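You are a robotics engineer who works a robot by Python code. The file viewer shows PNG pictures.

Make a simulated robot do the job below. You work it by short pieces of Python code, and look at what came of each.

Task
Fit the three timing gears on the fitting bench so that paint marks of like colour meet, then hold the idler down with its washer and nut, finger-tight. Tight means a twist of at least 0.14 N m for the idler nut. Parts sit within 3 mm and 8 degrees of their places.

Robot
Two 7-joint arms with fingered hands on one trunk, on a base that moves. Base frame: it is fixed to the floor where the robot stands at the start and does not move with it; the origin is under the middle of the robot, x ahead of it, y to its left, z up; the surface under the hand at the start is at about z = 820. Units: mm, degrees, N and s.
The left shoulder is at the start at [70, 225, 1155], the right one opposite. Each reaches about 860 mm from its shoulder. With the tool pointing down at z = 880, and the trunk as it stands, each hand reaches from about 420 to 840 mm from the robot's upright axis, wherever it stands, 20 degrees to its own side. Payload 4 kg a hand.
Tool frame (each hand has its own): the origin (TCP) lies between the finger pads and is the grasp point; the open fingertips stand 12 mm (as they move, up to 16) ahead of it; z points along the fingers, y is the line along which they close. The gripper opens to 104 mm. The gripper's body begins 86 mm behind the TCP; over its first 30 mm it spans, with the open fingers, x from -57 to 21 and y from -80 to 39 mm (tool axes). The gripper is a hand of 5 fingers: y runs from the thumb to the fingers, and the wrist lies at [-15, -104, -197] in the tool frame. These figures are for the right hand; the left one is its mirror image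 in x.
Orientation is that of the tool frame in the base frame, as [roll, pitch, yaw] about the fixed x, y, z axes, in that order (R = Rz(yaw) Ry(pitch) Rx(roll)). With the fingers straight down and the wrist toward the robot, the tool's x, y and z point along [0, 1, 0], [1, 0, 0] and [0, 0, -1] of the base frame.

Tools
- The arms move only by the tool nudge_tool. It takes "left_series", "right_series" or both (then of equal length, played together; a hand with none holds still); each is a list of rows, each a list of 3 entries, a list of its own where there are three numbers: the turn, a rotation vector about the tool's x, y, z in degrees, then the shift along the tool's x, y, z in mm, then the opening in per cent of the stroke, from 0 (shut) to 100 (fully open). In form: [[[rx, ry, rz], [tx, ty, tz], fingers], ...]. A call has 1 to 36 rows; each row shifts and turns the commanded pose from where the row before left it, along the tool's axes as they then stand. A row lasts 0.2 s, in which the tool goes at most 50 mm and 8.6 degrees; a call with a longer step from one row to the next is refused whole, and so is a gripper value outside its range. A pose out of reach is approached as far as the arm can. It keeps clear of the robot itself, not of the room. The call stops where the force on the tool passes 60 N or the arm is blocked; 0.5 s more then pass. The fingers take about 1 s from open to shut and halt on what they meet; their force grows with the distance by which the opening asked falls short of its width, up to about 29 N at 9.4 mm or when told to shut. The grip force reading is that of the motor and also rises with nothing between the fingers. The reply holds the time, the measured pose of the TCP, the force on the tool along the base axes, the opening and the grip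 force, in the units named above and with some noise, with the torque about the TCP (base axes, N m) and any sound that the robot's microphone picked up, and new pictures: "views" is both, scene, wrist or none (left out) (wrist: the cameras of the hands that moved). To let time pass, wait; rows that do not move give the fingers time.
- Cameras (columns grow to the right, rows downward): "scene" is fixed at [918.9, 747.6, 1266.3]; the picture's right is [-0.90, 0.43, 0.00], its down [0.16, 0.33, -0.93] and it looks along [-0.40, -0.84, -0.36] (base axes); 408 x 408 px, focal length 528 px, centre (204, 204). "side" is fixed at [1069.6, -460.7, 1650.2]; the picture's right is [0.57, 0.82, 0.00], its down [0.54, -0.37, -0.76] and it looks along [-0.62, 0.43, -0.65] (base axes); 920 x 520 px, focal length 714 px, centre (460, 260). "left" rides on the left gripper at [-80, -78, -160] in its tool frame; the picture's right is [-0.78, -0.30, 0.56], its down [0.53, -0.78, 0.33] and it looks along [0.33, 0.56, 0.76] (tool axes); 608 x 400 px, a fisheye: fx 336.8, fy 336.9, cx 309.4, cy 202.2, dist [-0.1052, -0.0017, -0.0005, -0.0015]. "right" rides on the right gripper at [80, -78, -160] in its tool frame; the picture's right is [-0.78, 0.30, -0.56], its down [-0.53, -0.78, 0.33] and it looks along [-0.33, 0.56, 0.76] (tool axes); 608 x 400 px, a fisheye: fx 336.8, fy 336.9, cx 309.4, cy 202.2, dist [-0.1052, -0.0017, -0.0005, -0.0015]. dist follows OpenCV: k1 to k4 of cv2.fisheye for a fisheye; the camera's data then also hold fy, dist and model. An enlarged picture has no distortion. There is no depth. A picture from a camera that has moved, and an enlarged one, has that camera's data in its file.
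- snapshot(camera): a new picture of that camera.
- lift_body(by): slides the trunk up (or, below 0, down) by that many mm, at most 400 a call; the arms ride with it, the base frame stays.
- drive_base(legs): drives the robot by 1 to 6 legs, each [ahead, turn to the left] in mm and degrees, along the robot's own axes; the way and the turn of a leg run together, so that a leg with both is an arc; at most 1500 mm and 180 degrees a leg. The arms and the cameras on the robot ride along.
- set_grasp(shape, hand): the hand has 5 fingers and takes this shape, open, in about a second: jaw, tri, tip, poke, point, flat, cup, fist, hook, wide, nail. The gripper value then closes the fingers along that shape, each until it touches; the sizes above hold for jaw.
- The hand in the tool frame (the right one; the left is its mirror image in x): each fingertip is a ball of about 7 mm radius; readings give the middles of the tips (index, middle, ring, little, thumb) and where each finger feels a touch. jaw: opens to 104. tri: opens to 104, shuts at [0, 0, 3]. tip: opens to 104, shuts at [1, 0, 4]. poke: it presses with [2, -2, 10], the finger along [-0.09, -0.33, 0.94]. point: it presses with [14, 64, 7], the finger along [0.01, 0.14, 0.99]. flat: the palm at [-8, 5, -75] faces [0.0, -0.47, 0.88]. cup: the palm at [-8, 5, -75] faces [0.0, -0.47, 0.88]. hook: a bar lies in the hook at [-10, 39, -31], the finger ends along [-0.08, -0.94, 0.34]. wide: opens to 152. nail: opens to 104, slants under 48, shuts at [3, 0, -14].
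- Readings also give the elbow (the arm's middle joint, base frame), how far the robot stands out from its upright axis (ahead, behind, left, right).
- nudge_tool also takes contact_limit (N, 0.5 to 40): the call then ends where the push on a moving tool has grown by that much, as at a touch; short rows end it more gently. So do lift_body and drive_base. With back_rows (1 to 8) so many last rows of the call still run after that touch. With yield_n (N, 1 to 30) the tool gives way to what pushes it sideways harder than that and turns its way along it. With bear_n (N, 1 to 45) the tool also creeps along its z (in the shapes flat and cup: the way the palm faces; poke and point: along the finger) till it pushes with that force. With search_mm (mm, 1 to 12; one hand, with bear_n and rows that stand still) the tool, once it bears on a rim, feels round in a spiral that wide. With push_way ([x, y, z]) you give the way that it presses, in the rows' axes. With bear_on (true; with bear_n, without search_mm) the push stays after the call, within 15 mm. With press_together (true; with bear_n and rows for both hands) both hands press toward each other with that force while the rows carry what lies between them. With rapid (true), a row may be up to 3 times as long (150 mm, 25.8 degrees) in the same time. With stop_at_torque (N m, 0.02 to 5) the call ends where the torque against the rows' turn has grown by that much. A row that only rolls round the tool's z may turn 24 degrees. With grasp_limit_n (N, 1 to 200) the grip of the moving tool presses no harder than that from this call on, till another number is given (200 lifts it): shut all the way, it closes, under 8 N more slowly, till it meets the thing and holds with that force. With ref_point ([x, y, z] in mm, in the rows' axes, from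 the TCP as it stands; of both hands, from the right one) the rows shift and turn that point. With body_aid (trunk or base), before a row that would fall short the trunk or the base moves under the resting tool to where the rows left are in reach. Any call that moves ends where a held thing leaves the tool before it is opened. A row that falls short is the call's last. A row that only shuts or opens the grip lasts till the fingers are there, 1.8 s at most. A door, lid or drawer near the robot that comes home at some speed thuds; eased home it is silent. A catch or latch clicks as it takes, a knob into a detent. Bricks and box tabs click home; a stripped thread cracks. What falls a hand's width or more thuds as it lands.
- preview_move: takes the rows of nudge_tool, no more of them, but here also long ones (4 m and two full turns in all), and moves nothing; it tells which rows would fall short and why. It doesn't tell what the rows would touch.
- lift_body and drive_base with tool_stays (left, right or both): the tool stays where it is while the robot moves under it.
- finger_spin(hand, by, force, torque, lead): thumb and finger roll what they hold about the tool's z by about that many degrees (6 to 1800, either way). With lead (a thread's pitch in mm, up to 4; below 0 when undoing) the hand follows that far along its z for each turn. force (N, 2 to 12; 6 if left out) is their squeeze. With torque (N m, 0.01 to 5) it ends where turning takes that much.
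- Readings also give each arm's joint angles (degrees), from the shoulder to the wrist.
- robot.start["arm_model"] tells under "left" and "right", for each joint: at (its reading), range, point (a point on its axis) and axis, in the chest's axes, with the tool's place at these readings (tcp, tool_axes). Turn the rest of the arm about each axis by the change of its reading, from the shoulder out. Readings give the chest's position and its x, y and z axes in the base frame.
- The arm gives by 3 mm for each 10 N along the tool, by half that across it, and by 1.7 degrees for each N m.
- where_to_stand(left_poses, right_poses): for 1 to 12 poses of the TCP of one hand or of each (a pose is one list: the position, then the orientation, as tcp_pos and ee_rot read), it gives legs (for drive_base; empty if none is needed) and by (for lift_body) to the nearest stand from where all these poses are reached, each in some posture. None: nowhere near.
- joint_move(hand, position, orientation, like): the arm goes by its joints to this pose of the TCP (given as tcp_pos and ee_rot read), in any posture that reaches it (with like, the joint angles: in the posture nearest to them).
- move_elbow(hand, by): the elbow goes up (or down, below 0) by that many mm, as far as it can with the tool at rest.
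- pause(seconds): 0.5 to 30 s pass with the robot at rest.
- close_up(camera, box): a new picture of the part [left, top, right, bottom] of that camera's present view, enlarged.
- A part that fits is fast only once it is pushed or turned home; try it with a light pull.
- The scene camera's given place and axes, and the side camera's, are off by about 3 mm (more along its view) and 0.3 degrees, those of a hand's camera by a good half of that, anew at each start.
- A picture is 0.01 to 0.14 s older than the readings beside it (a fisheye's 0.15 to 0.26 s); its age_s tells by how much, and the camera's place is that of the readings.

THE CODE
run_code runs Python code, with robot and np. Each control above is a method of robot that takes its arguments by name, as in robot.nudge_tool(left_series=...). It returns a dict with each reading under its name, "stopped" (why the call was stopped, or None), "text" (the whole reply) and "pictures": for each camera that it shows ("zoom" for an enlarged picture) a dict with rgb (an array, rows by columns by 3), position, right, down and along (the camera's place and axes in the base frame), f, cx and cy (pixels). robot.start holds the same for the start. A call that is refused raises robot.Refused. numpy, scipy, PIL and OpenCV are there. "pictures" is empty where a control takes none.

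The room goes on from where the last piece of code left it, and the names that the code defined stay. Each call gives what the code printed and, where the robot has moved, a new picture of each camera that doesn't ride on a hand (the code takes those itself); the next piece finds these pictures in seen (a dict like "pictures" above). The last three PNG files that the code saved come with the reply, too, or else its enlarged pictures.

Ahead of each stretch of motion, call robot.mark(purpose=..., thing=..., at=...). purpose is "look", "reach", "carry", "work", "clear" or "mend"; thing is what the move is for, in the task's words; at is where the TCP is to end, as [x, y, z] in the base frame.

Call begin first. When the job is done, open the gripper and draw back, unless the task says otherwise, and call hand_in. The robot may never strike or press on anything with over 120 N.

Request:
begin()

```text
The code runs in /workdir/runs/start0.
clock: 0.0
left_tcp_pos: [493.1, 100.2, 1044.8]
left_ee_rot: [180.0, 0.0, 90.0]
left_contact_force: [-0.6, 0.2, 1.1]
left_ft_torque: [-0.01, 0.01, -0.03]
left_width: 103.7
left_gripper_force: 0.1
left_shape: jaw
left_fingertips: [[-5.8, 57.9, 3.2], [11.4, 59.6, 3.8], [28.4, 59.8, 0.8], [43.0, 56.2, -18.7], [0.0, -58.4, 1.0]]
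left_joint angles: [76.6, 32.9, -57.6, 121.5, 53.8, -109.1, 70.1]
left_elbow: [349.8, 389.8, 1100.1]
right_tcp_pos: [535.7, -308.3, 1153.0]
right_ee_rot: [180.0, 0.0, 90.0]
right_contact_force: [-0.4, 0.5, -0.7]
right_ft_torque: [0.01, -0.01, 0.03]
right_width: 103.5
right_gripper_force: 0.1
right_shape: jaw
right_fingertips: [[5.7, 58.2, 2.7], [-10.5, 59.3, 4.1], [-27.8, 58.9, 0.0], [-43.0, 57.5, -18.9], [0.6, -59.2, 1.5]]
right_joint angles: [81.3, 54.6, -40.2, 104.8, -111.9, 104.9, -143.9]
right_elbow: [270.4, -488.0, 1141.1]
trunk travel left (down, up): [-650.0, 290.0]
robot x, y, heading: [4.0, 1.3, 0.1]
stands out: [612.0, 270.0, 466.0, 567.0]
chest position: [-0.4, 0.7, 1154.9]
chest axes: [[1.0, 0.0, -0.0002], [0.0, 1.0, 0.0001], [0.0002, -0.0001, 1.0]]
at 0 s; pictures: scene, side
```

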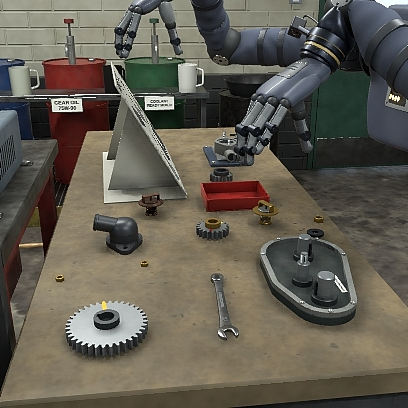

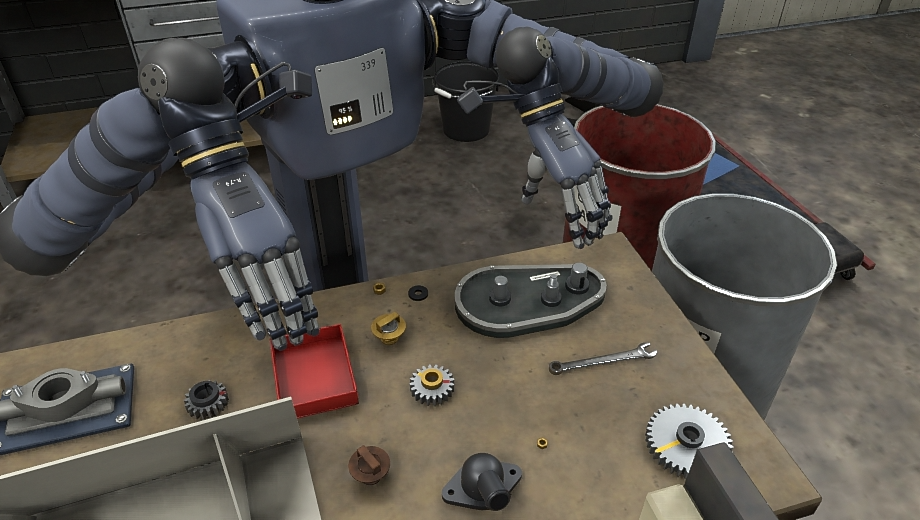

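```python
import numpy as np, cv2
from PIL import Image
print(robot.start.keys())
print(robot.start['arm_model'])
def save(p,name):
    Image.fromarray(np.asarray(p['rgb']).astype(np.uint8)).save(name)
for k,p in robot.start['pictures'].items():
    print(k,{a:b for a,b in p.items() if a!='rgb'})
z=robot.close_up(camera='side',box=[440,240,620,350]); save(z['pictures']['zoom'],'a.png'); zc=z['pictures']['zoom']
print({a:b for a,b in zc.items() if a!='rgb'}, zc['rgb'].shape)
z=robot.close_up(camera='scene',box=[250,210,370,330]); save(z['pictures']['zoom'],'b.png'); zs=z['pictures']['zoom']
s=robot.snapshot(camera='left'); save(s['pictures']['left'],'c.png'); l0=s['pictures']['left']
print({a:b for a,b in l0.items() if a!='rgb'})
```

```text
dict_keys(['stopped', 'text', 'clock', 'left_tcp_pos', 'left_ee_rot', 'left_contact_force', 'left_ft_torque', 'left_width', 'left_gripper_force', 'left_shape', 'left_fingertips', 'left_joint angles', 'left_elbow', 'right_tcp_pos', 'right_ee_rot', 'right_contact_force', 'right_ft_torque', 'right_width', 'right_gripper_force', 'right_shape', 'right_fingertips', 'right_joint angles', 'right_elbow', 'trunk travel left (down, up)', 'robot x, y, heading', 'stands out', 'chest position', 'chest axes', 'pictures', 'arm_model'])
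{'left': {'at': [76.61, 32.89, -57.58, 121.46, 53.84, -109.14, 70.08], 'range': [[-66.0, 170.0], [-23.0, 147.0], [-147.0, 147.0], [2.0, 144.0], [-164.0, 164.0], [-115.0, 115.0], [-172.0, 172.0]], 'point': [[69.8, 155.1, 0.1], [69.8, 225.1, 0.1], [150.7, 278.8, -19.2], [350.8, 390.1, -55.8], [376.6, 303.9, -9.5], [389.2, 116.7, 86.6], [422.3, 116.7, 42.7]], 'axis': [[0.0, -1.0, 0.0001], [0.2314, 0.0001, 0.9728], [-0.8169, -0.543, 0.1944], [0.0879, -0.4503, -0.8885], [-0.0598, 0.888, -0.4559], [-0.751, -0.3409, -0.5655], [-0.6016, 0.0003, 0.7988]], 'slides': [False, False, False, False, False, False, False], 'tcp': [493.6, 101.6, -110.7], 'tool_axes': [[0.0, 1.0, -0.0004], [1.0, 0.0, -0.0002], [-0.0002, -0.0004, -1.0]]}, 'right': {'at': [81.26, 54.65, -40.17, 104.84, -111.91, 104.92, -143.88], 'range': [[-66.0, 170.0], [-23.0, 147.0], [-147.0, 147.0], [2.0, 144.0], [-164.0, 164.0], [-115.0, 115.0], [-172.0, 172.0]], 'point': [[69.8, -154.9, 0.1], [69.8, -224.9, 0.1], [126.4, -305.7, -8.6], [271.2, -486.6, -15.4], [332.0, -443.9, 53.4], [430.7, -323.8, 195.8], [463.8, -323.8, 151.8]], 'axis': [[0.0, -1.0, 0.0001], [-0.1518, -0.0001, -0.9884], [0.5719, -0.8156, -0.0878], [-0.5181, -0.4421, 0.7322], [0.4683, 0.5697, 0.6754], [-0.4707, 0.8077, -0.355], [0.6019, -0.0002, -0.7986]], 'slides': [False, False, False, False, False, False, False], 'tcp': [535.2, -308.9, -1.5], 'tool_axes': [[-0.0001, 1.0, -0.0003], [1.0, 0.0001, 0.0001], [0.0001, -0.0003, -1.0]]}}
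scene {'position': array([ 918.9,  747.6, 1266.3]), 'right': array([-0.9028,  0.4301,  0.    ]), 'down': array([ 0.1564,  0.3284, -0.9315]), 'along': array([-0.4006, -0.8409, -0.3638]), 'f': 527.6, 'cx': 204.0, 'cy': 204.0, 'age_s': 0.027}
right {'position': array([ 456.9, -227.7, 1314.6]), 'right': array([ 0.2975, -0.7762,  0.5558]), 'down': array([-0.7765, -0.5355, -0.3321]), 'along': array([ 0.5554, -0.3328, -0.762 ]), 'f': 336.8, 'cx': 309.4, 'cy': 202.2, 'fy': 336.9, 'dist': array([-0.1052, -0.0017, -0.0005, -0.0015]), 'model': 'fisheye', 'age_s': 0.202}
left {'position': array([ 418.8,   21.1, 1204.4]), 'right': array([-0.2967, -0.7748, -0.5584]), 'down': array([-0.7773,  0.5356, -0.3301]), 'along': array([ 0.5548,  0.3361, -0.7612]), 'f': 336.8, 'cx': 309.4, 'cy': 202.2, 'fy': 336.9, 'dist': array([-0.1052, -0.0017, -0.0005, -0.0015]), 'model': 'fisheye', 'age_s': 0.204}
side {'position': array([1069.6, -460.7, 1650.2]), 'right': array([0.571 , 0.8209, 0.    ]), 'down': array([ 0.5357, -0.3726, -0.7577]), 'along': array([-0.6221,  0.4327, -0.6525]), 'f': 714.3, 'cx': 460.0, 'cy': 260.0, 'age_s': 0.045}
{'position': array([1069.6, -460.7, 1650.2]), 'right': array([0.571 , 0.8209, 0.    ]), 'down': array([ 0.5357, -0.3726, -0.7577]), 'along': array([-0.6221,  0.4327, -0.6525]), 'f': 3376.9, 'cx': 129.1, 'cy': 94.5, 'age_s': 0.045} (520, 920, 3)
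{'position': array([ 418.8,   21.1, 1204.4]), 'right': array([-0.2967, -0.7748, -0.5584]), 'down': array([-0.7773,  0.5356, -0.3301]), 'along': array([ 0.5548,  0.3361, -0.7612]), 'f': 336.8, 'cx': 309.4, 'cy': 202.2, 'fy': 336.9, 'dist': array([-0.1052, -0.0017, -0.0005, -0.0015]), 'model': 'fisheye', 'age_s': 0.204}
at 0 s; pictures: a.png, b.png, c.png
```

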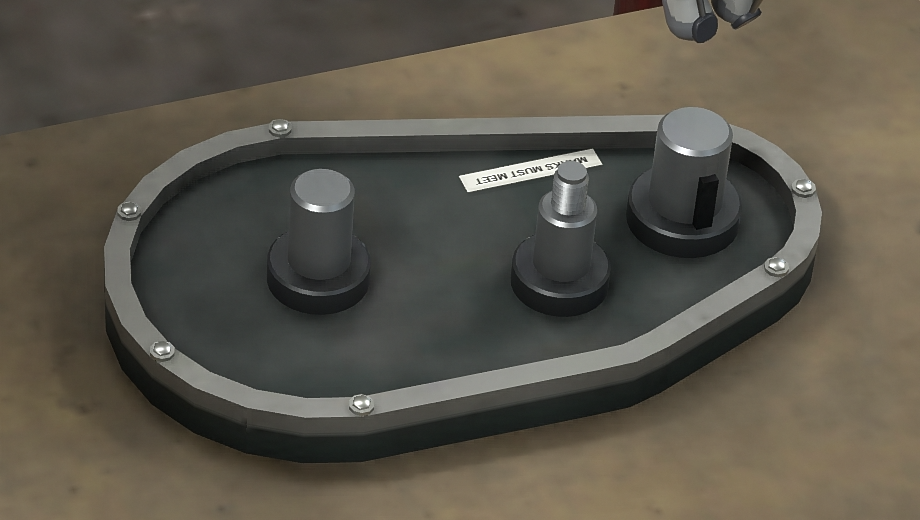

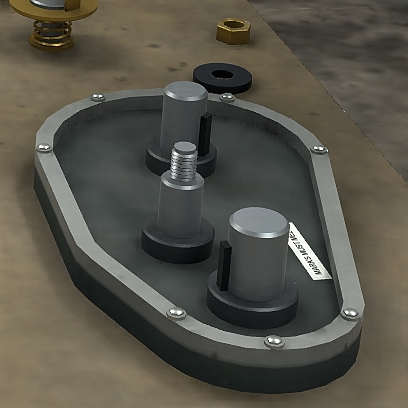

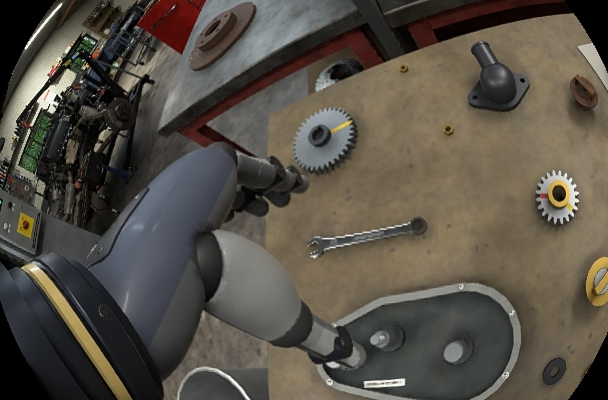

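```python
def cu(cam,box,name=None):
    z=robot.close_up(camera=cam,box=box)['pictures']['zoom']
    if name: save(z,name)
    return z
Z={}
Z['big_side']=cu('side',[630,395,750,485],'a.png')
Z['idl_side']=cu('side',[392,354,472,414],'b.png')
Z['sm_side']=cu('side',[166,370,246,430],'c.png')
for k in Z: print(k,Z[k]['f'],Z[k]['cx'],Z[k]['cy'],Z[k]['rgb'].shape)
```

```text
big_side 4127.3 -868.9 -780.0 (520, 920, 3)
idl_side 6191.0 702.7 -814.7 (520, 920, 3)
sm_side 6191.0 2661.3 -953.3 (520, 920, 3)
at 0 s; pictures: a.png, b.png, c.png
```

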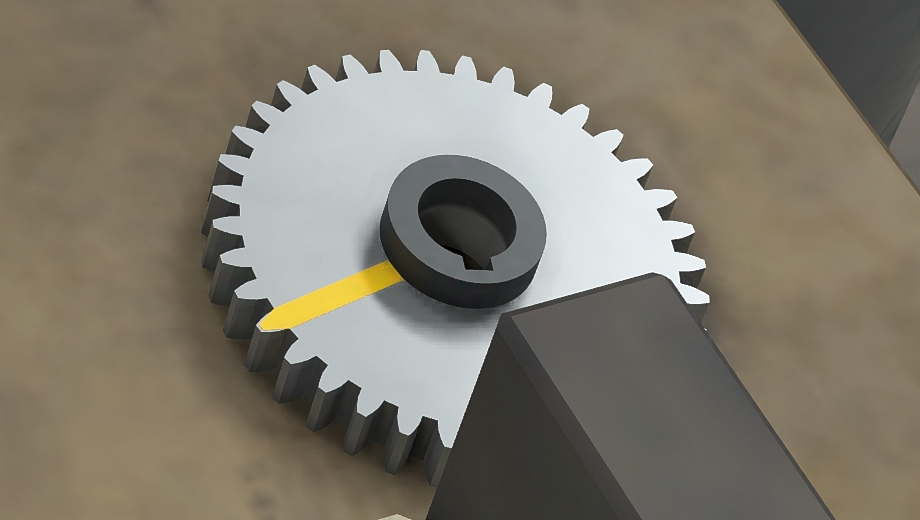

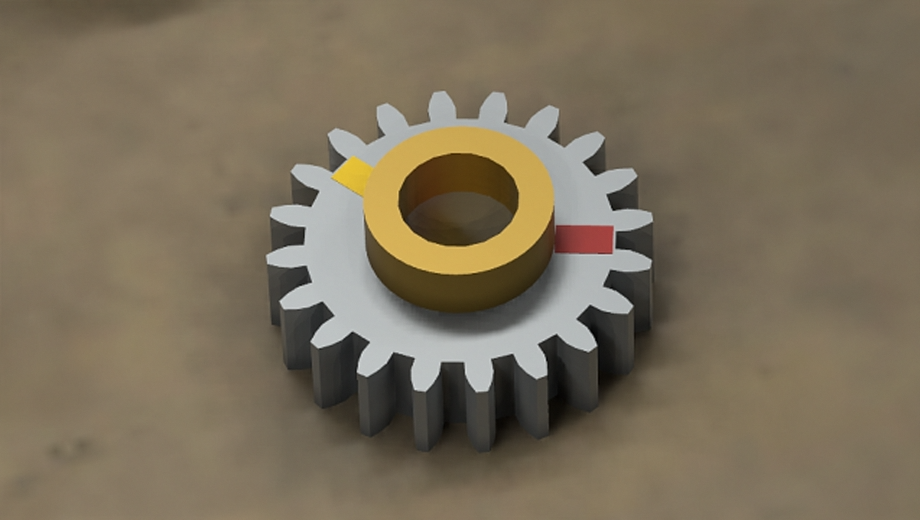

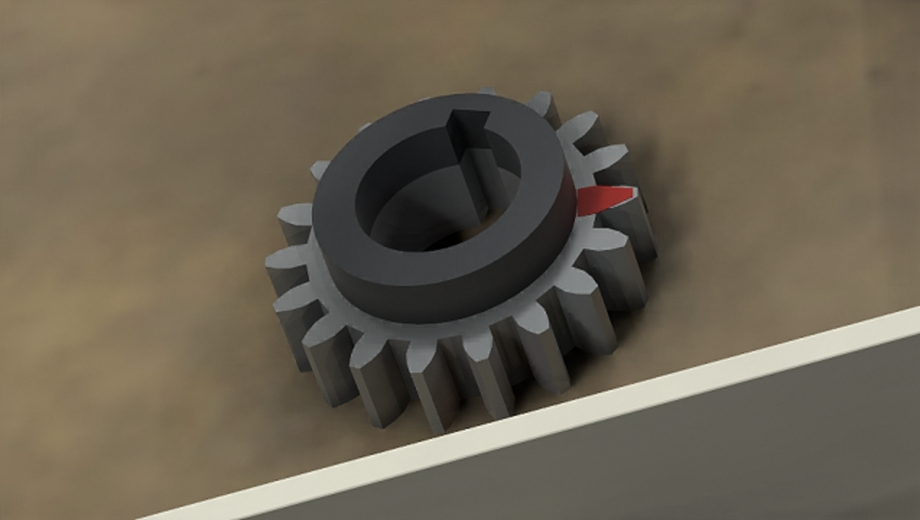

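```python
Z['big_sc']=cu('scene',[57,280,157,380],'a.png')
Z['idl_sc']=cu('scene',[180,196,248,264],'b.png')
Z['sm_sc']=cu('scene',[188,142,256,210],'c.png')
for k in Z: print(k,Z[k]['f'],Z[k]['cx'],Z[k]['cy'],Z[k]['rgb'].shape)
```

```text
big_side 4127.3 -868.9 -780.0 (520, 920, 3)
idl_side 6191.0 702.7 -814.7 (520, 920, 3)
sm_side 6191.0 2661.3 -953.3 (520, 920, 3)
big_sc 2152.5 599.8 -310.1 (408, 408, 3)
idl_sc 3165.5 144.0 48.0 (408, 408, 3)
sm_sc 3165.5 96.0 372.0 (408, 408, 3)
at 0 s; pictures: a.png, b.png, c.png
```

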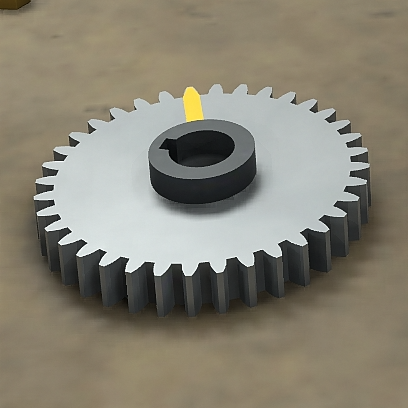

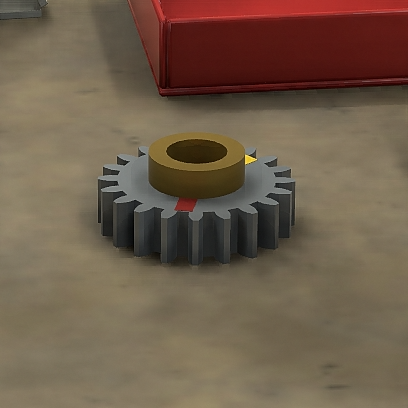

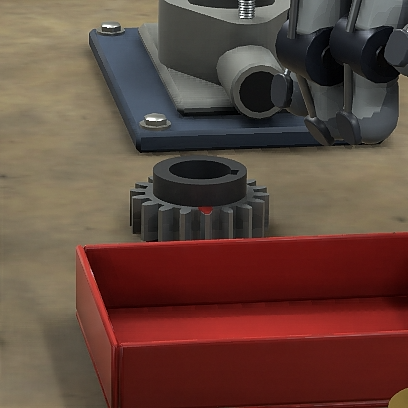

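```python
s=robot.snapshot(camera='right'); save(s['pictures']['right'],'a.png'); r0=s['pictures']['right']
Z['nut_side']=cu('side',[360,268,440,313],'b.png')
Z['nut_sc']=cu('scene',[285,195,353,263],'c.png')
```

```text
at 0 s; pictures: a.png, b.png, c.png
```

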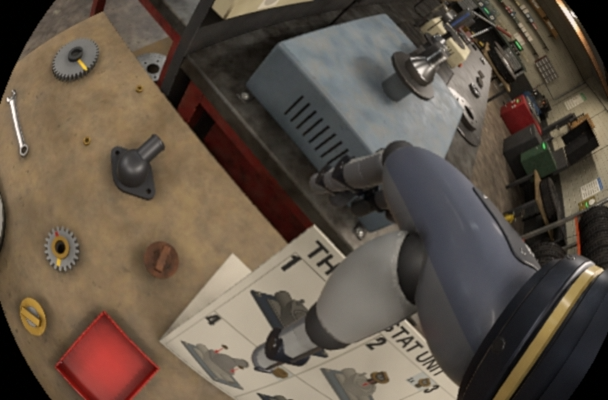

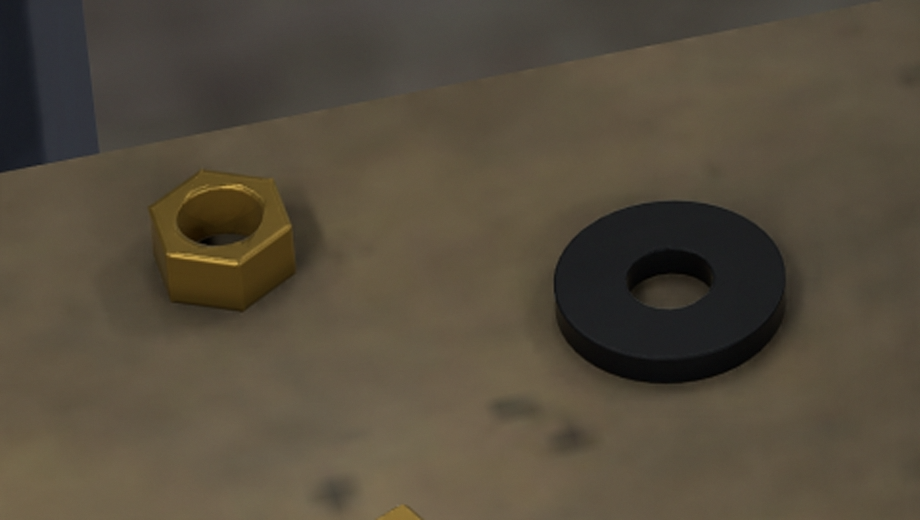

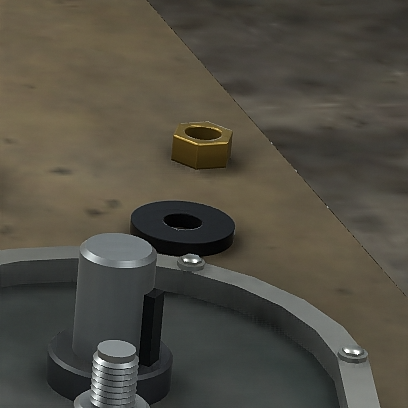

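```python
from scipy.spatial.transform import Rotation as Rot
from scipy.optimize import least_squares
np.set_printoptions(precision=2,suppress=True,linewidth=160)
def ray(p,uv):
    u,v=uv
    if p.get('model')=='fisheye':
        K=np.array([[p['f'],0,p['cx']],[0,p['fy'],p['cy']],[0,0,1.]])
        x,y=cv2.fisheye.undistortPoints(np.array([[[u,v]]],float),K,np.array(p['dist'],float))[0,0]
    else:
        x=(u-p['cx'])/p['f'];y=(v-p['cy'])/p.get('fy',p['f'])
    d=x*np.array(p['right'])+y*np.array(p['down'])+np.array(p['along'])
    return np.array(p['position'],float),d/np.linalg.norm(d)
def proj(p,X):
    X=np.atleast_2d(np.array(X,float))-p['position']
    c=np.stack([X@p['right'],X@p['down'],X@p['along']],1)
    if p.get('model')=='fisheye':
        r=np.hypot(c[:,0],c[:,1]);th=np.arctan2(r,c[:,2]);k=p['dist']
        td=th*(1+k[0]*th**2+k[1]*th**4+k[2]*th**6+k[3]*th**8)
        return np.stack([p['cx']+p['f']*td*c[:,0]/r,p['cy']+p['fy']*td*c[:,1]/r],1)
    return np.stack([p['cx']+p['f']*c[:,0]/c[:,2],p['cy']+p.get('fy',p['f'])*c[:,1]/c[:,2]],1)
def tri(*obs):
    A=np.zeros((3,3));b=np.zeros(3);R=[]
    for p,uv in obs:
        o,d=ray(p,uv);M=np.eye(3)-np.outer(d,d);A+=M;b+=M@o;R.append((o,M))
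    X=np.linalg.solve(A,b)
    return X,[round(float(np.linalg.norm(M@(X-o))),2) for o,M in R]
def onz(p,uv,z):
    o,d=ray(p,uv);return o+d*(z-o[2])/d[2]
print('cam shaft top',tri((zc,(323,187)),(zs,(185,90))))
print('stud top',tri((zc,(571.5,171)),(zs,(185,146))))
print('crank top',tri((zc,(695,129)),(zs,(259,220))))
print('big hub',tri((Z['big_side'],(467,219)),(Z['big_sc'],(201.5,148))))
print('idl hub',tri((Z['idl_side'],(459,199.5)),(Z['idl_sc'],(197,151))))
print('sm hub',tri((Z['sm_side'],(438,189)),(Z['sm_sc'],(199.5,169))))
print('nut',tri((Z['nut_side'],(221,215)),(Z['nut_sc'],(203,132))))
print('washer',tri((Z['nut_side'],(670,279)),(Z['nut_sc'],(183,221))))
Z['l_case']=cu('left',[310,270,530,400],'a.png')
Z['l_big']=cu('left',[270,95,390,185],'b.png')
Z['l_idl']=cu('left',[500,160,608,235],'c.png')
```

```text
cam shaft top (array([410.31,  76.85, 882.18]), [2.9, 2.9])
stud top (array([459.26, 143.98, 891.42]), [3.14, 3.14])
crank top (array([459.57, 200.81, 881.49]), [2.78, 2.78])
big hub (array([773.39, 120.97, 851.5 ]), [2.15, 2.15])
idl hub (array([ 493.58, -111.04,  853.07]), [3.68, 3.68])
sm hub (array([ 332.09, -390.36,  855.11]), [4.93, 4.93])
nut (array([266.86, -68.91, 836.43]), [4.11, 4.11])
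washer (array([311.32, -19.77, 831.32]), [3.95, 3.95])
at 0 s; pictures: a.png, b.png, c.png
```

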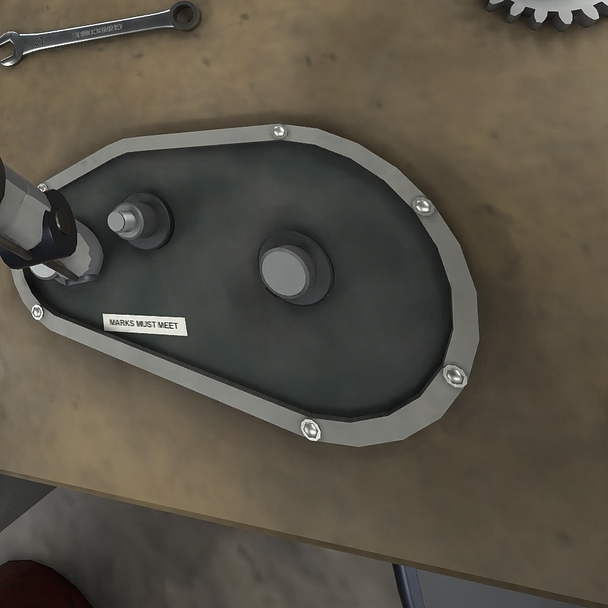

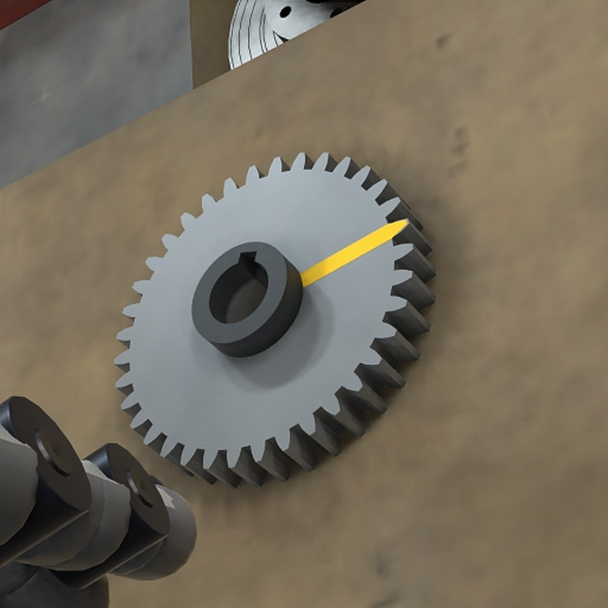

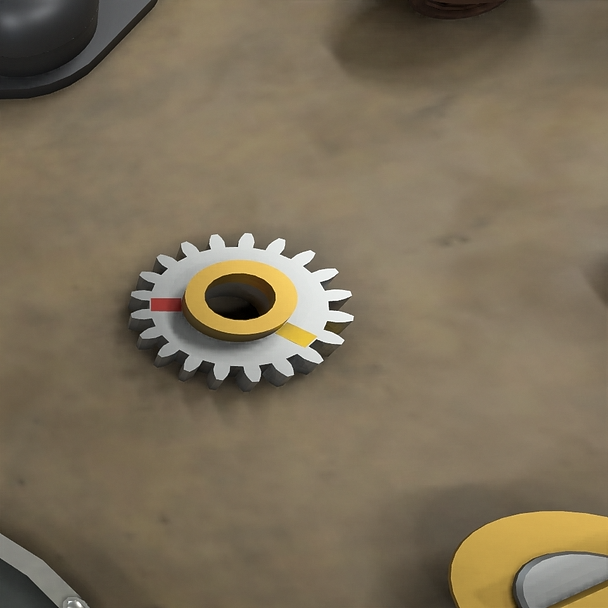

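```python
Z['r_big']=cu('right',[30,20,130,100],'a.png')
Z['r_idl']=cu('right',[20,210,110,290],'b.png')
Z['l_wash']=cu('left',[520,340,600,400],'c.png')
for k in Z: print(k,Z[k]['f'],Z[k]['cx'],Z[k]['cy'],Z[k]['rgb'].shape,Z[k]['position'],Z[k]['along'])
```

```text
big_side 4127.3 -868.9 -780.0 (520, 920, 3) [1069.6 -460.7 1650.2] [-0.62  0.43 -0.65]
idl_side 6191.0 702.7 -814.7 (520, 920, 3) [1069.6 -460.7 1650.2] [-0.62  0.43 -0.65]
sm_side 6191.0 2661.3 -953.3 (520, 920, 3) [1069.6 -460.7 1650.2] [-0.62  0.43 -0.65]
big_sc 2152.5 599.8 -310.1 (408, 408, 3) [ 918.9  747.6 1266.3] [-0.4  -0.84 -0.36]
idl_sc 3165.5 144.0 48.0 (408, 408, 3) [ 918.9  747.6 1266.3] [-0.4  -0.84 -0.36]
sm_sc 3165.5 96.0 372.0 (408, 408, 3) [ 918.9  747.6 1266.3] [-0.4  -0.84 -0.36]
nut_side 8215.0 1150.0 -90.8 (520, 920, 3) [1069.6 -460.7 1650.2] [-0.62  0.43 -0.65]
nut_sc 3165.5 -486.0 54.0 (408, 408, 3) [ 918.9  747.6 1266.3] [-0.4  -0.84 -0.36]
l_case 545.4 -1.1 -25.0 (608, 608, 3) [ 418.8   21.1 1204.4] [ 0.55  0.34 -0.76]
l_big 1595.4 196.5 618.1 (608, 608, 3) [ 418.8   21.1 1204.4] [ 0.55  0.34 -0.76]
l_idl 676.7 -450.7 321.0 (608, 608, 3) [ 418.8   21.1 1204.4] [ 0.55  0.34 -0.76]
r_big 342.4 734.2 734.2 (608, 608, 3) [ 456.9 -227.7 1314.6] [ 0.56 -0.33 -0.76]
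r_idl 745.7 1136.8 121.1 (608, 608, 3) [ 456.9 -227.7 1314.6] [ 0.56 -0.33 -0.76]
l_wash 385.3 -218.4 -218.4 (608, 608, 3) [ 418.8   21.1 1204.4] [ 0.55  0.34 -0.76]
at 0 s; pictures: a.png, b.png, c.png
```

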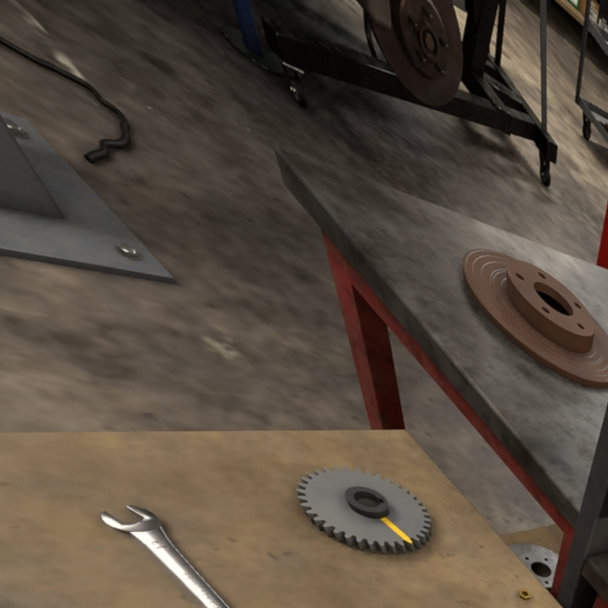

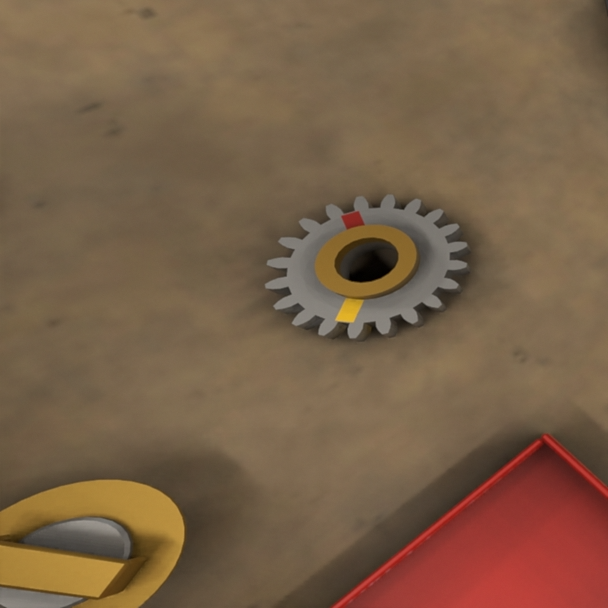

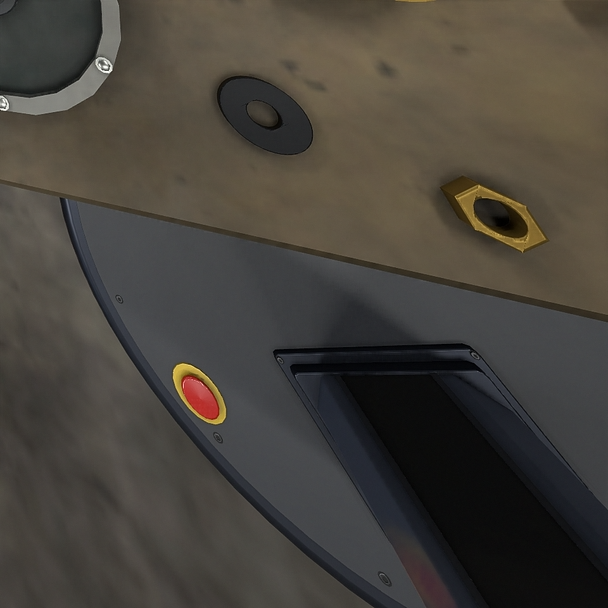

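```python
Z['r_n']=cu('right',[70,70,170,170],'a.png')
Z['l_n']=cu('left',[385,50,475,150],'b.png')
Z['s_n']=cu('side',[435,420,595,510],'c.png')
```

```text
at 0 s; pictures: a.png, b.png, c.png
```

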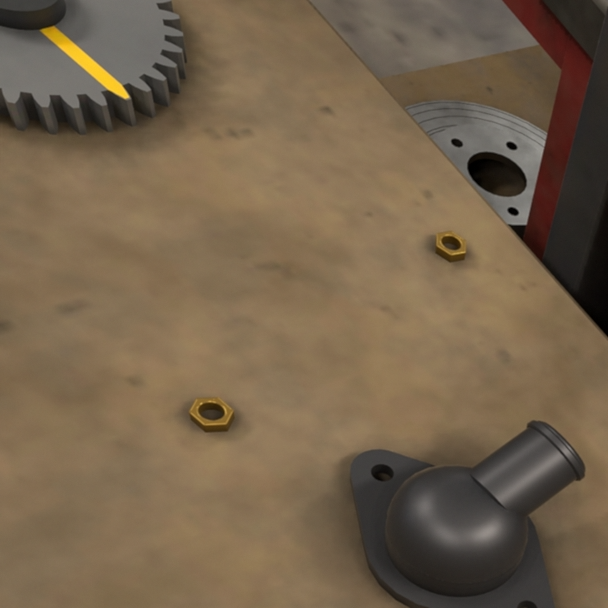

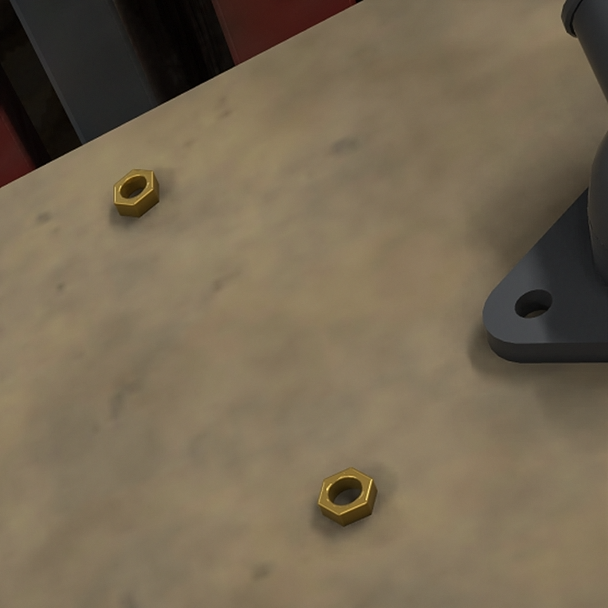

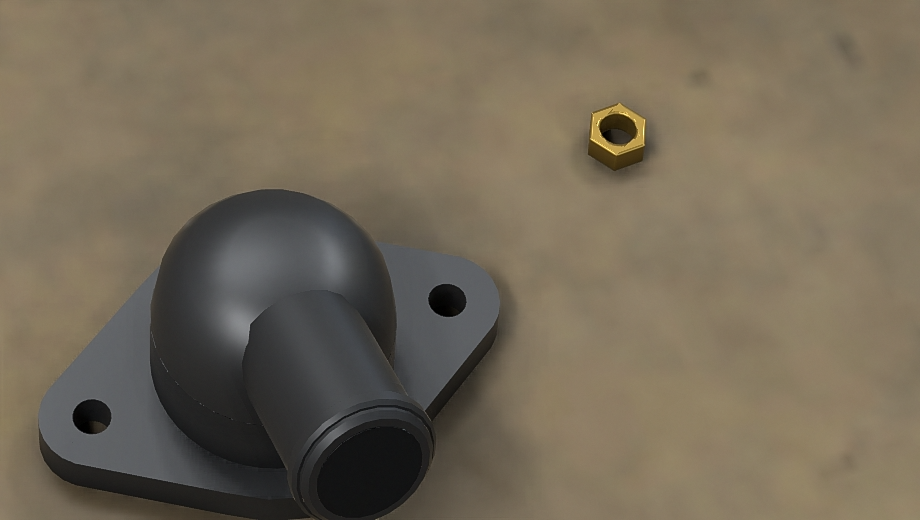

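```python
Z['sc_n']=cu('scene',[50,200,160,310],'a.png')
Z['sc_tray']=cu('scene',[190,160,290,260],'b.png')
Z['s_tray']=cu('side',[255,310,435,420],'c.png')
```

```text
at 0 s; pictures: a.png, b.png, c.png
```

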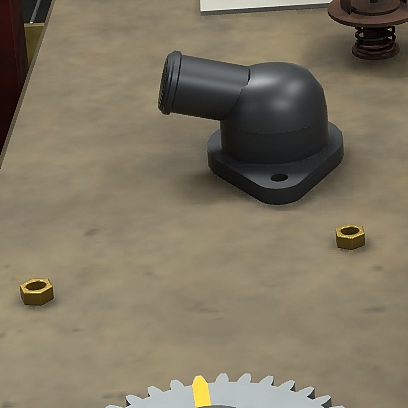

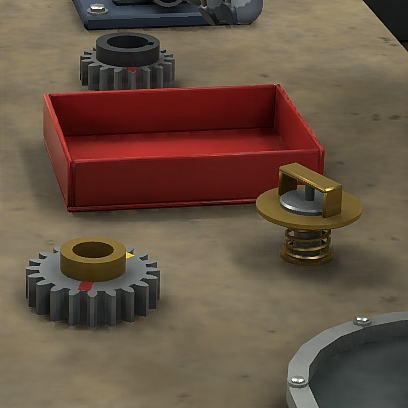

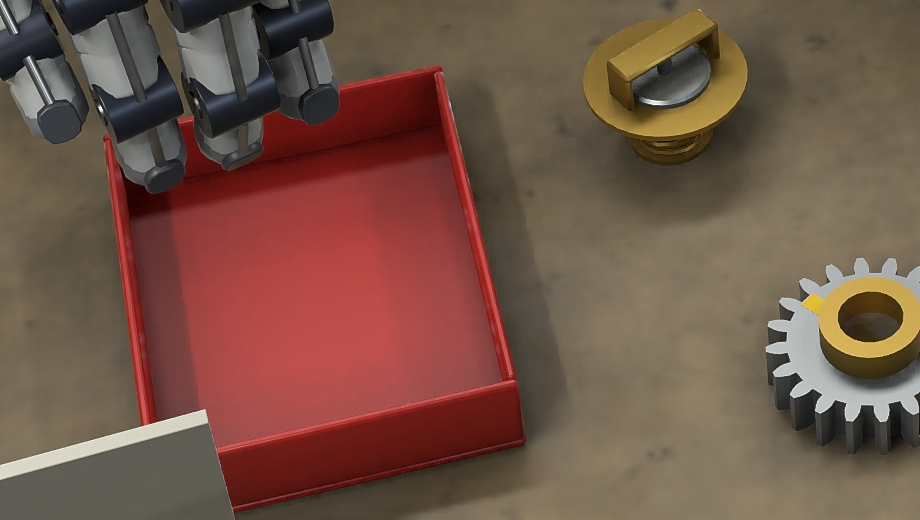

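```python
Z['zc']=zc;Z['zs']=zs
def camof(k):
    p=Z[k]['position']
    if abs(p[0]-1069.6)<.2: return 'side'
    if abs(p[0]-918.9)<.2: return 'scene'
    if abs(p[0]-418.8)<.2: return 'left0'
    if abs(p[0]-456.9)<.2: return 'right0'
OBS={
'cam':[('zc',(323,187)),('zs',(185,90)),('l_case',(285,272))],
'stud':[('zc',(571.5,171)),('zs',(185,146)),('l_case',(115,221.5))],
'crank':[('zc',(695,129)),('zs',(259,220))],
'S1':[('zc',(280,127)),('zs',(319,149)),('l_case',(311,429))],
'S2':[('zc',(128,210)),('zs',(228,97)),('l_case',(455,376)),('l_wash',(104,65.5))],
'S3':[('zc',(162,350)),('zs',(98,97)),('l_case',(423,206))],
'S4':[('zc',(362,403)),('zs',(44,148)),('l_case',(280,131))],
'S5':[('zc',(777,265)),('zs',(175,313)),('l_case',(43,187))],
'S6':[('zc',(803,186)),('zs',(275,341))],
'S7':[('zs',(350,313)),('l_case',(37,312))],
'big':[('big_side',(467,219)),('big_sc',(201.5,148)),('l_big',(238,293)),('r_big',(367.5,498))],
'idl':[('idl_side',(459,199.5)),('idl_sc',(197,151)),('l_idl',(240,296.5)),('r_idl',(366.5,259.5))],
'sm':[('sm_side',(438,189)),('sm_sc',(199.5,169))],
'nut':[('nut_side',(221,215)),('nut_sc',(203,132)),('l_wash',(501,217.5))],
'wash':[('nut_side',(670,279)),('nut_sc',(183,221)),('l_wash',(266,116))],
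'n1':[('s_n',(618,128)),('sc_n',(350.5,231)),('l_n',(346,490)),('r_n',(211.5,411))],
'n2':[('sc_n',(37,285.5)),('l_n',(133.5,187)),('r_n',(450.5,243))],
'hole':[('s_n',(447,300)),('sc_n',(279,177.5)),('l_n',(533.5,303.5)),('r_n',(382,472.5))],
'ytip':[('big_side',(258,328)),('big_sc',(191,87)),('l_big',(408.5,221.5)),('r_n',(129,97.5))],
'tray':[('s_tray',(513,381)),('sc_tray',(71,163)),('r_idl',(545,437))],
}
cams=['side','scene','left0','right0']
def corr(p,c):
    q=dict(p);R=Rot.from_rotvec(np.radians(c[3:6])).as_matrix()
    q['position']=np.array(p['position'])+c[:3]
    for a in('right','down','along'): q[a]=R@np.array(p[a])
    return q
names=list(OBS)
X0=np.array([tri(*[(Z[k],uv) for k,uv in OBS[n]])[0] for n in names])
def res(x,show=False):
    C={c:x[6*i:6*i+6] for i,c in enumerate(cams)};P=x[24:].reshape(-1,3);r=[]
    for n,X in zip(names,P):
        for k,uv in OBS[n]:
            e=(proj(corr(Z[k],C[camof(k)]),X)[0]-uv)
            r+=list(e/0.8)
            if show and np.abs(e).max()>1: print(n,k,e)
    for c in cams:
        s=1 if c in('side','scene') else .55
        al=Z[{'side':'zc','scene':'zs','left0':'l_case','right0':'r_n'}[c]]
        d=C[c][:3]
        r+=[d@al['right']/(2.5*s),d@al['down']/(2.5*s),d@al['along']/(5*s)]+list(C[c][3:]/(0.25*s))
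    I={n:P[i] for i,n in enumerate(names)}
    zs_=[I['S%d'%i][2] for i in range(1,8)]
    r+=list((np.array(zs_)-np.mean(zs_))/0.2)+[(I['n1'][2]-I['n2'][2])/0.2]
    return np.array(r)
sol=least_squares(res,np.r_[np.zeros(24),X0.ravel()],loss='soft_l1')
res(sol.x,True)
CC={c:sol.x[6*i:6*i+6] for i,c in enumerate(cams)};print(CC)
PT={n:sol.x[24:].reshape(-1,3)[i] for i,n in enumerate(names)}
cov=np.linalg.inv(sol.jac.T@sol.jac);sd=np.sqrt(np.diag(cov))[24:].reshape(-1,3)
for i,n in enumerate(names): print(n,PT[n],sd[i])
print(np.linalg.norm((PT['cam']-PT['stud'])[:2]),np.linalg.norm((PT['crank']-PT['stud'])[:2]))
```

```text
cam zc [-0.32  1.19]
cam zs [ 0.44 -1.09]
cam l_case [-1.28  0.24]
stud l_case [ 1.02 -0.11]
S2 zc [ 1.17 -0.16]
S5 zc [0.09 1.34]
S5 l_case [-0.65  2.01]
wash l_wash [-1.35 -1.22]
ytip r_n [-0.53  1.11]
tray sc_tray [ 0.2  -1.48]
{'side': array([-0.22,  0.79,  1.2 , -0.01,  0.09, -0.13]), 'scene': array([ 1.27, -0.92, -0.46,  0.39, -0.04,  0.03]), 'left0': array([-2.03, -0.82,  1.99,  0.05, -0.04,  0.03]), 'right0': array([ 1.71, -0.85, -2.16, -0.2 , -0.01,  0.02])}
cam [410.68  79.7  880.09] [1.52 1.38 2.06]
stud [459.99 147.23 889.59] [1.49 1.46 1.93]
crank [460.4  203.93 879.95] [1.52 1.57 1.95]
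S1 [347.25 110.49 846.65] [1.64 1.44 2.03]
S2 [352.06  40.46 846.65] [1.62 1.35 2.03]
S3 [415.49   9.82 846.62] [1.53 1.32 2.03]
S4 [473.57  49.34 846.64] [1.48 1.34 2.02]
S5 [503.99 207.14 846.65] [1.52 1.6  2.02]
S6 [478.86 243.29 846.61] [1.53 1.67 2.02]
S7 [436.17 240.   846.7 ] [1.57 1.7  2.02]
big [773.82 125.08 848.73] [1.7  1.46 1.93]
idl [ 493.12 -107.84  849.2 ] [1.47 1.28 2.02]
sm [ 330.47 -388.33  849.9 ] [1.81 1.78 2.24]
nut [266.64 -65.91 833.42] [1.77 1.35 2.18]
wash [311.18 -16.69 828.4 ] [1.7  1.34 2.16]
n1 [660.84 -38.59 829.44] [1.54 1.29 1.99]
n2 [804.73 -49.18 829.4 ] [1.8  1.33 1.99]
hole [ 675.46 -101.39  832.02] [1.55 1.3  1.99]
ytip [763.1   69.58 838.85] [1.68 1.37 1.94]
tray [ 455.25 -210.78  852.63] [1.53 1.39 2.16]
83.6177451684798 56.69454185095894
at 0 s; pictures: none, as the robot has not moved
```

```python
def ZC(k): return corr(Z[k],CC[camof(k)])
def rect(p,c,z,half=40,s=8):
    n=int(2*half*s);g=(np.arange(n)+.5)/s-half
    xx,yy=np.meshgrid(c[0]+g,c[1]-g)   # image right = +x, up = +y
    uv=proj(p,np.stack([xx.ravel(),yy.ravel(),np.full(n*n,z)],1))-0.5
    return cv2.remap(np.ascontiguousarray(p['rgb']).astype(np.uint8),uv[:,0].reshape(n,n).astype(np.float32),uv[:,1].reshape(n,n).astype(np.float32),cv2.INTER_CUBIC)
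def rings(im,half,s,rs,col=(0,255,0)):
    im=im.copy();c=int(half*s*16-8)
    for r in rs: cv2.circle(im,(c,c),int(r*s*16),col,1,cv2.LINE_AA,4)
    cv2.drawMarker(im,(int(half*s),int(half*s)),col,cv2.MARKER_CROSS,14,1)
    return im
def sv(ims,name): Image.fromarray(np.hstack(ims)).save(name)
sv([rings(rect(ZC(k),PT['big'],838.8,62,5),62,5,[57]) for k in('big_side','l_big')],'a.png')
sv([rings(rect(ZC(k),PT['idl'],839.2,38,8),38,8,[32]) for k in('idl_side','l_idl')],'b.png')
sv([rings(rect(ZC('sm_side'),PT['sm'],z,38,8),38,8,[r]) for z,r in((839.8,30),(849.9,20))],'c.png')
```

```text
at 0 s; pictures: a.png, b.png, c.png
```

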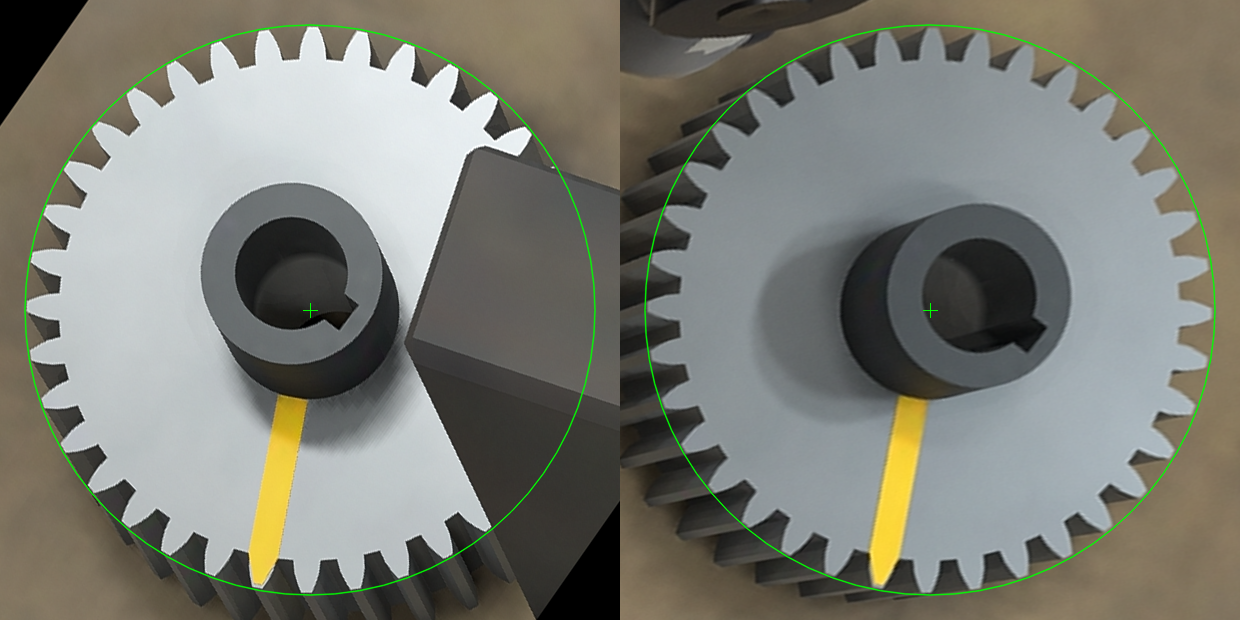

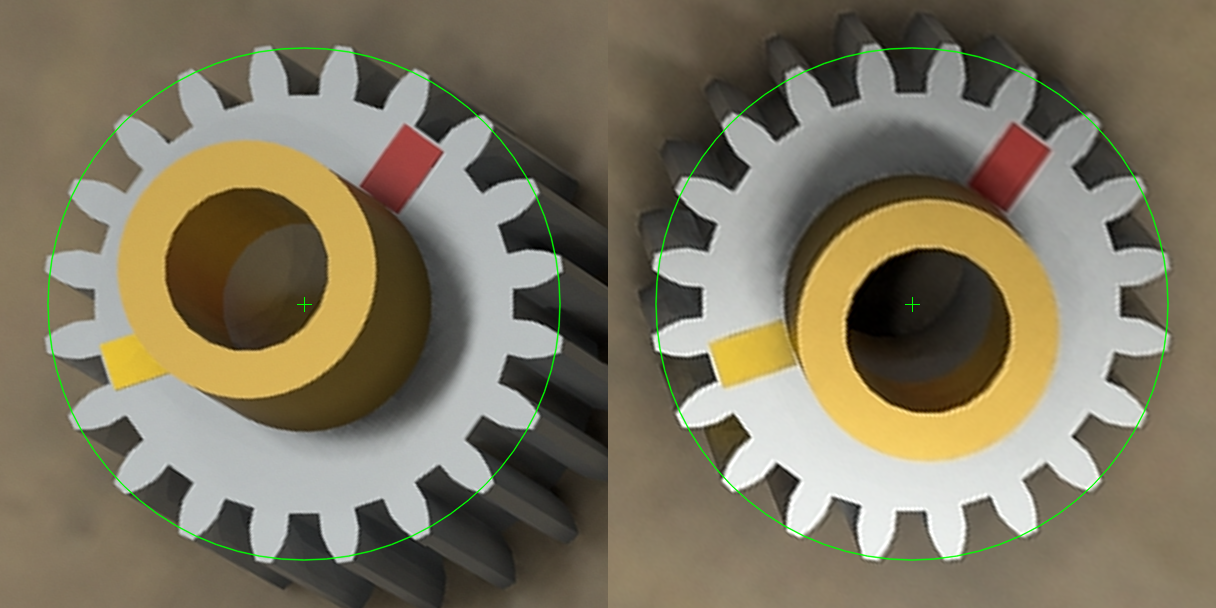

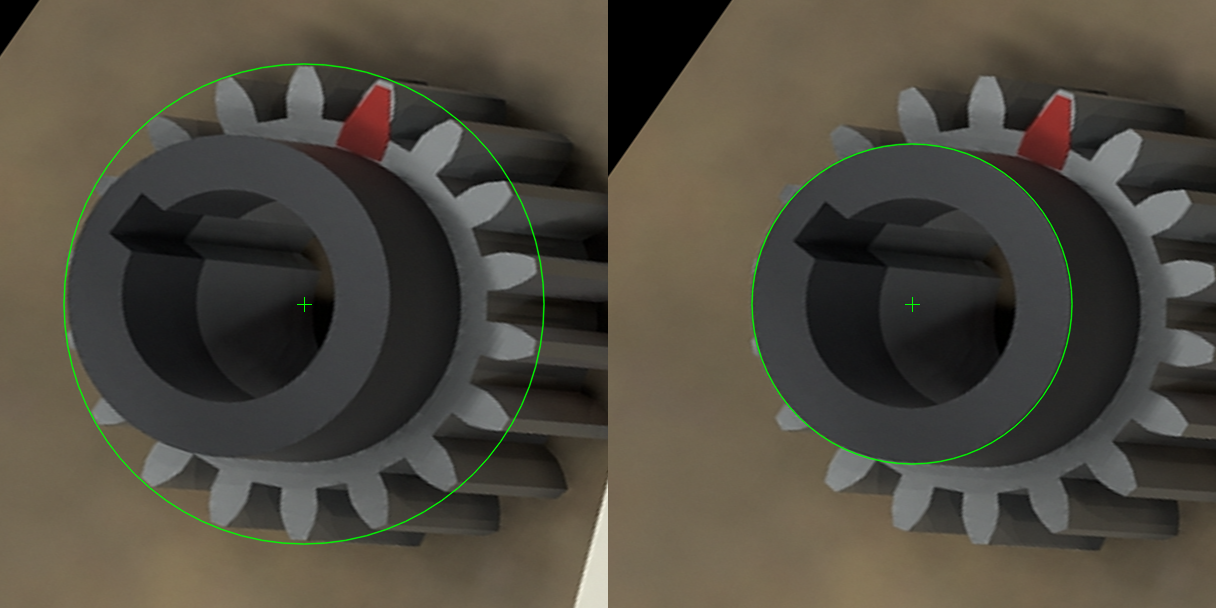

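```python
Z['sh_side']=cu('side',[530,255,600,312],'a.png')
Z['sh_sc1']=cu('scene',[285,228,335,278],'b.png')
Z['sh_sc2']=cu('scene',[290,262,345,317],'c.png')
for k in ('sh_side','sh_sc1','sh_sc2'): print(k,Z[k]['f'],Z[k]['cx'],Z[k]['cy'])
```

```text
sh_side 6516.8 -497.9 45.6
sh_sc1 4305.0 -661.0 -195.8
sh_sc2 3913.7 -638.0 -430.3
at 0 s; pictures: a.png, b.png, c.png
```

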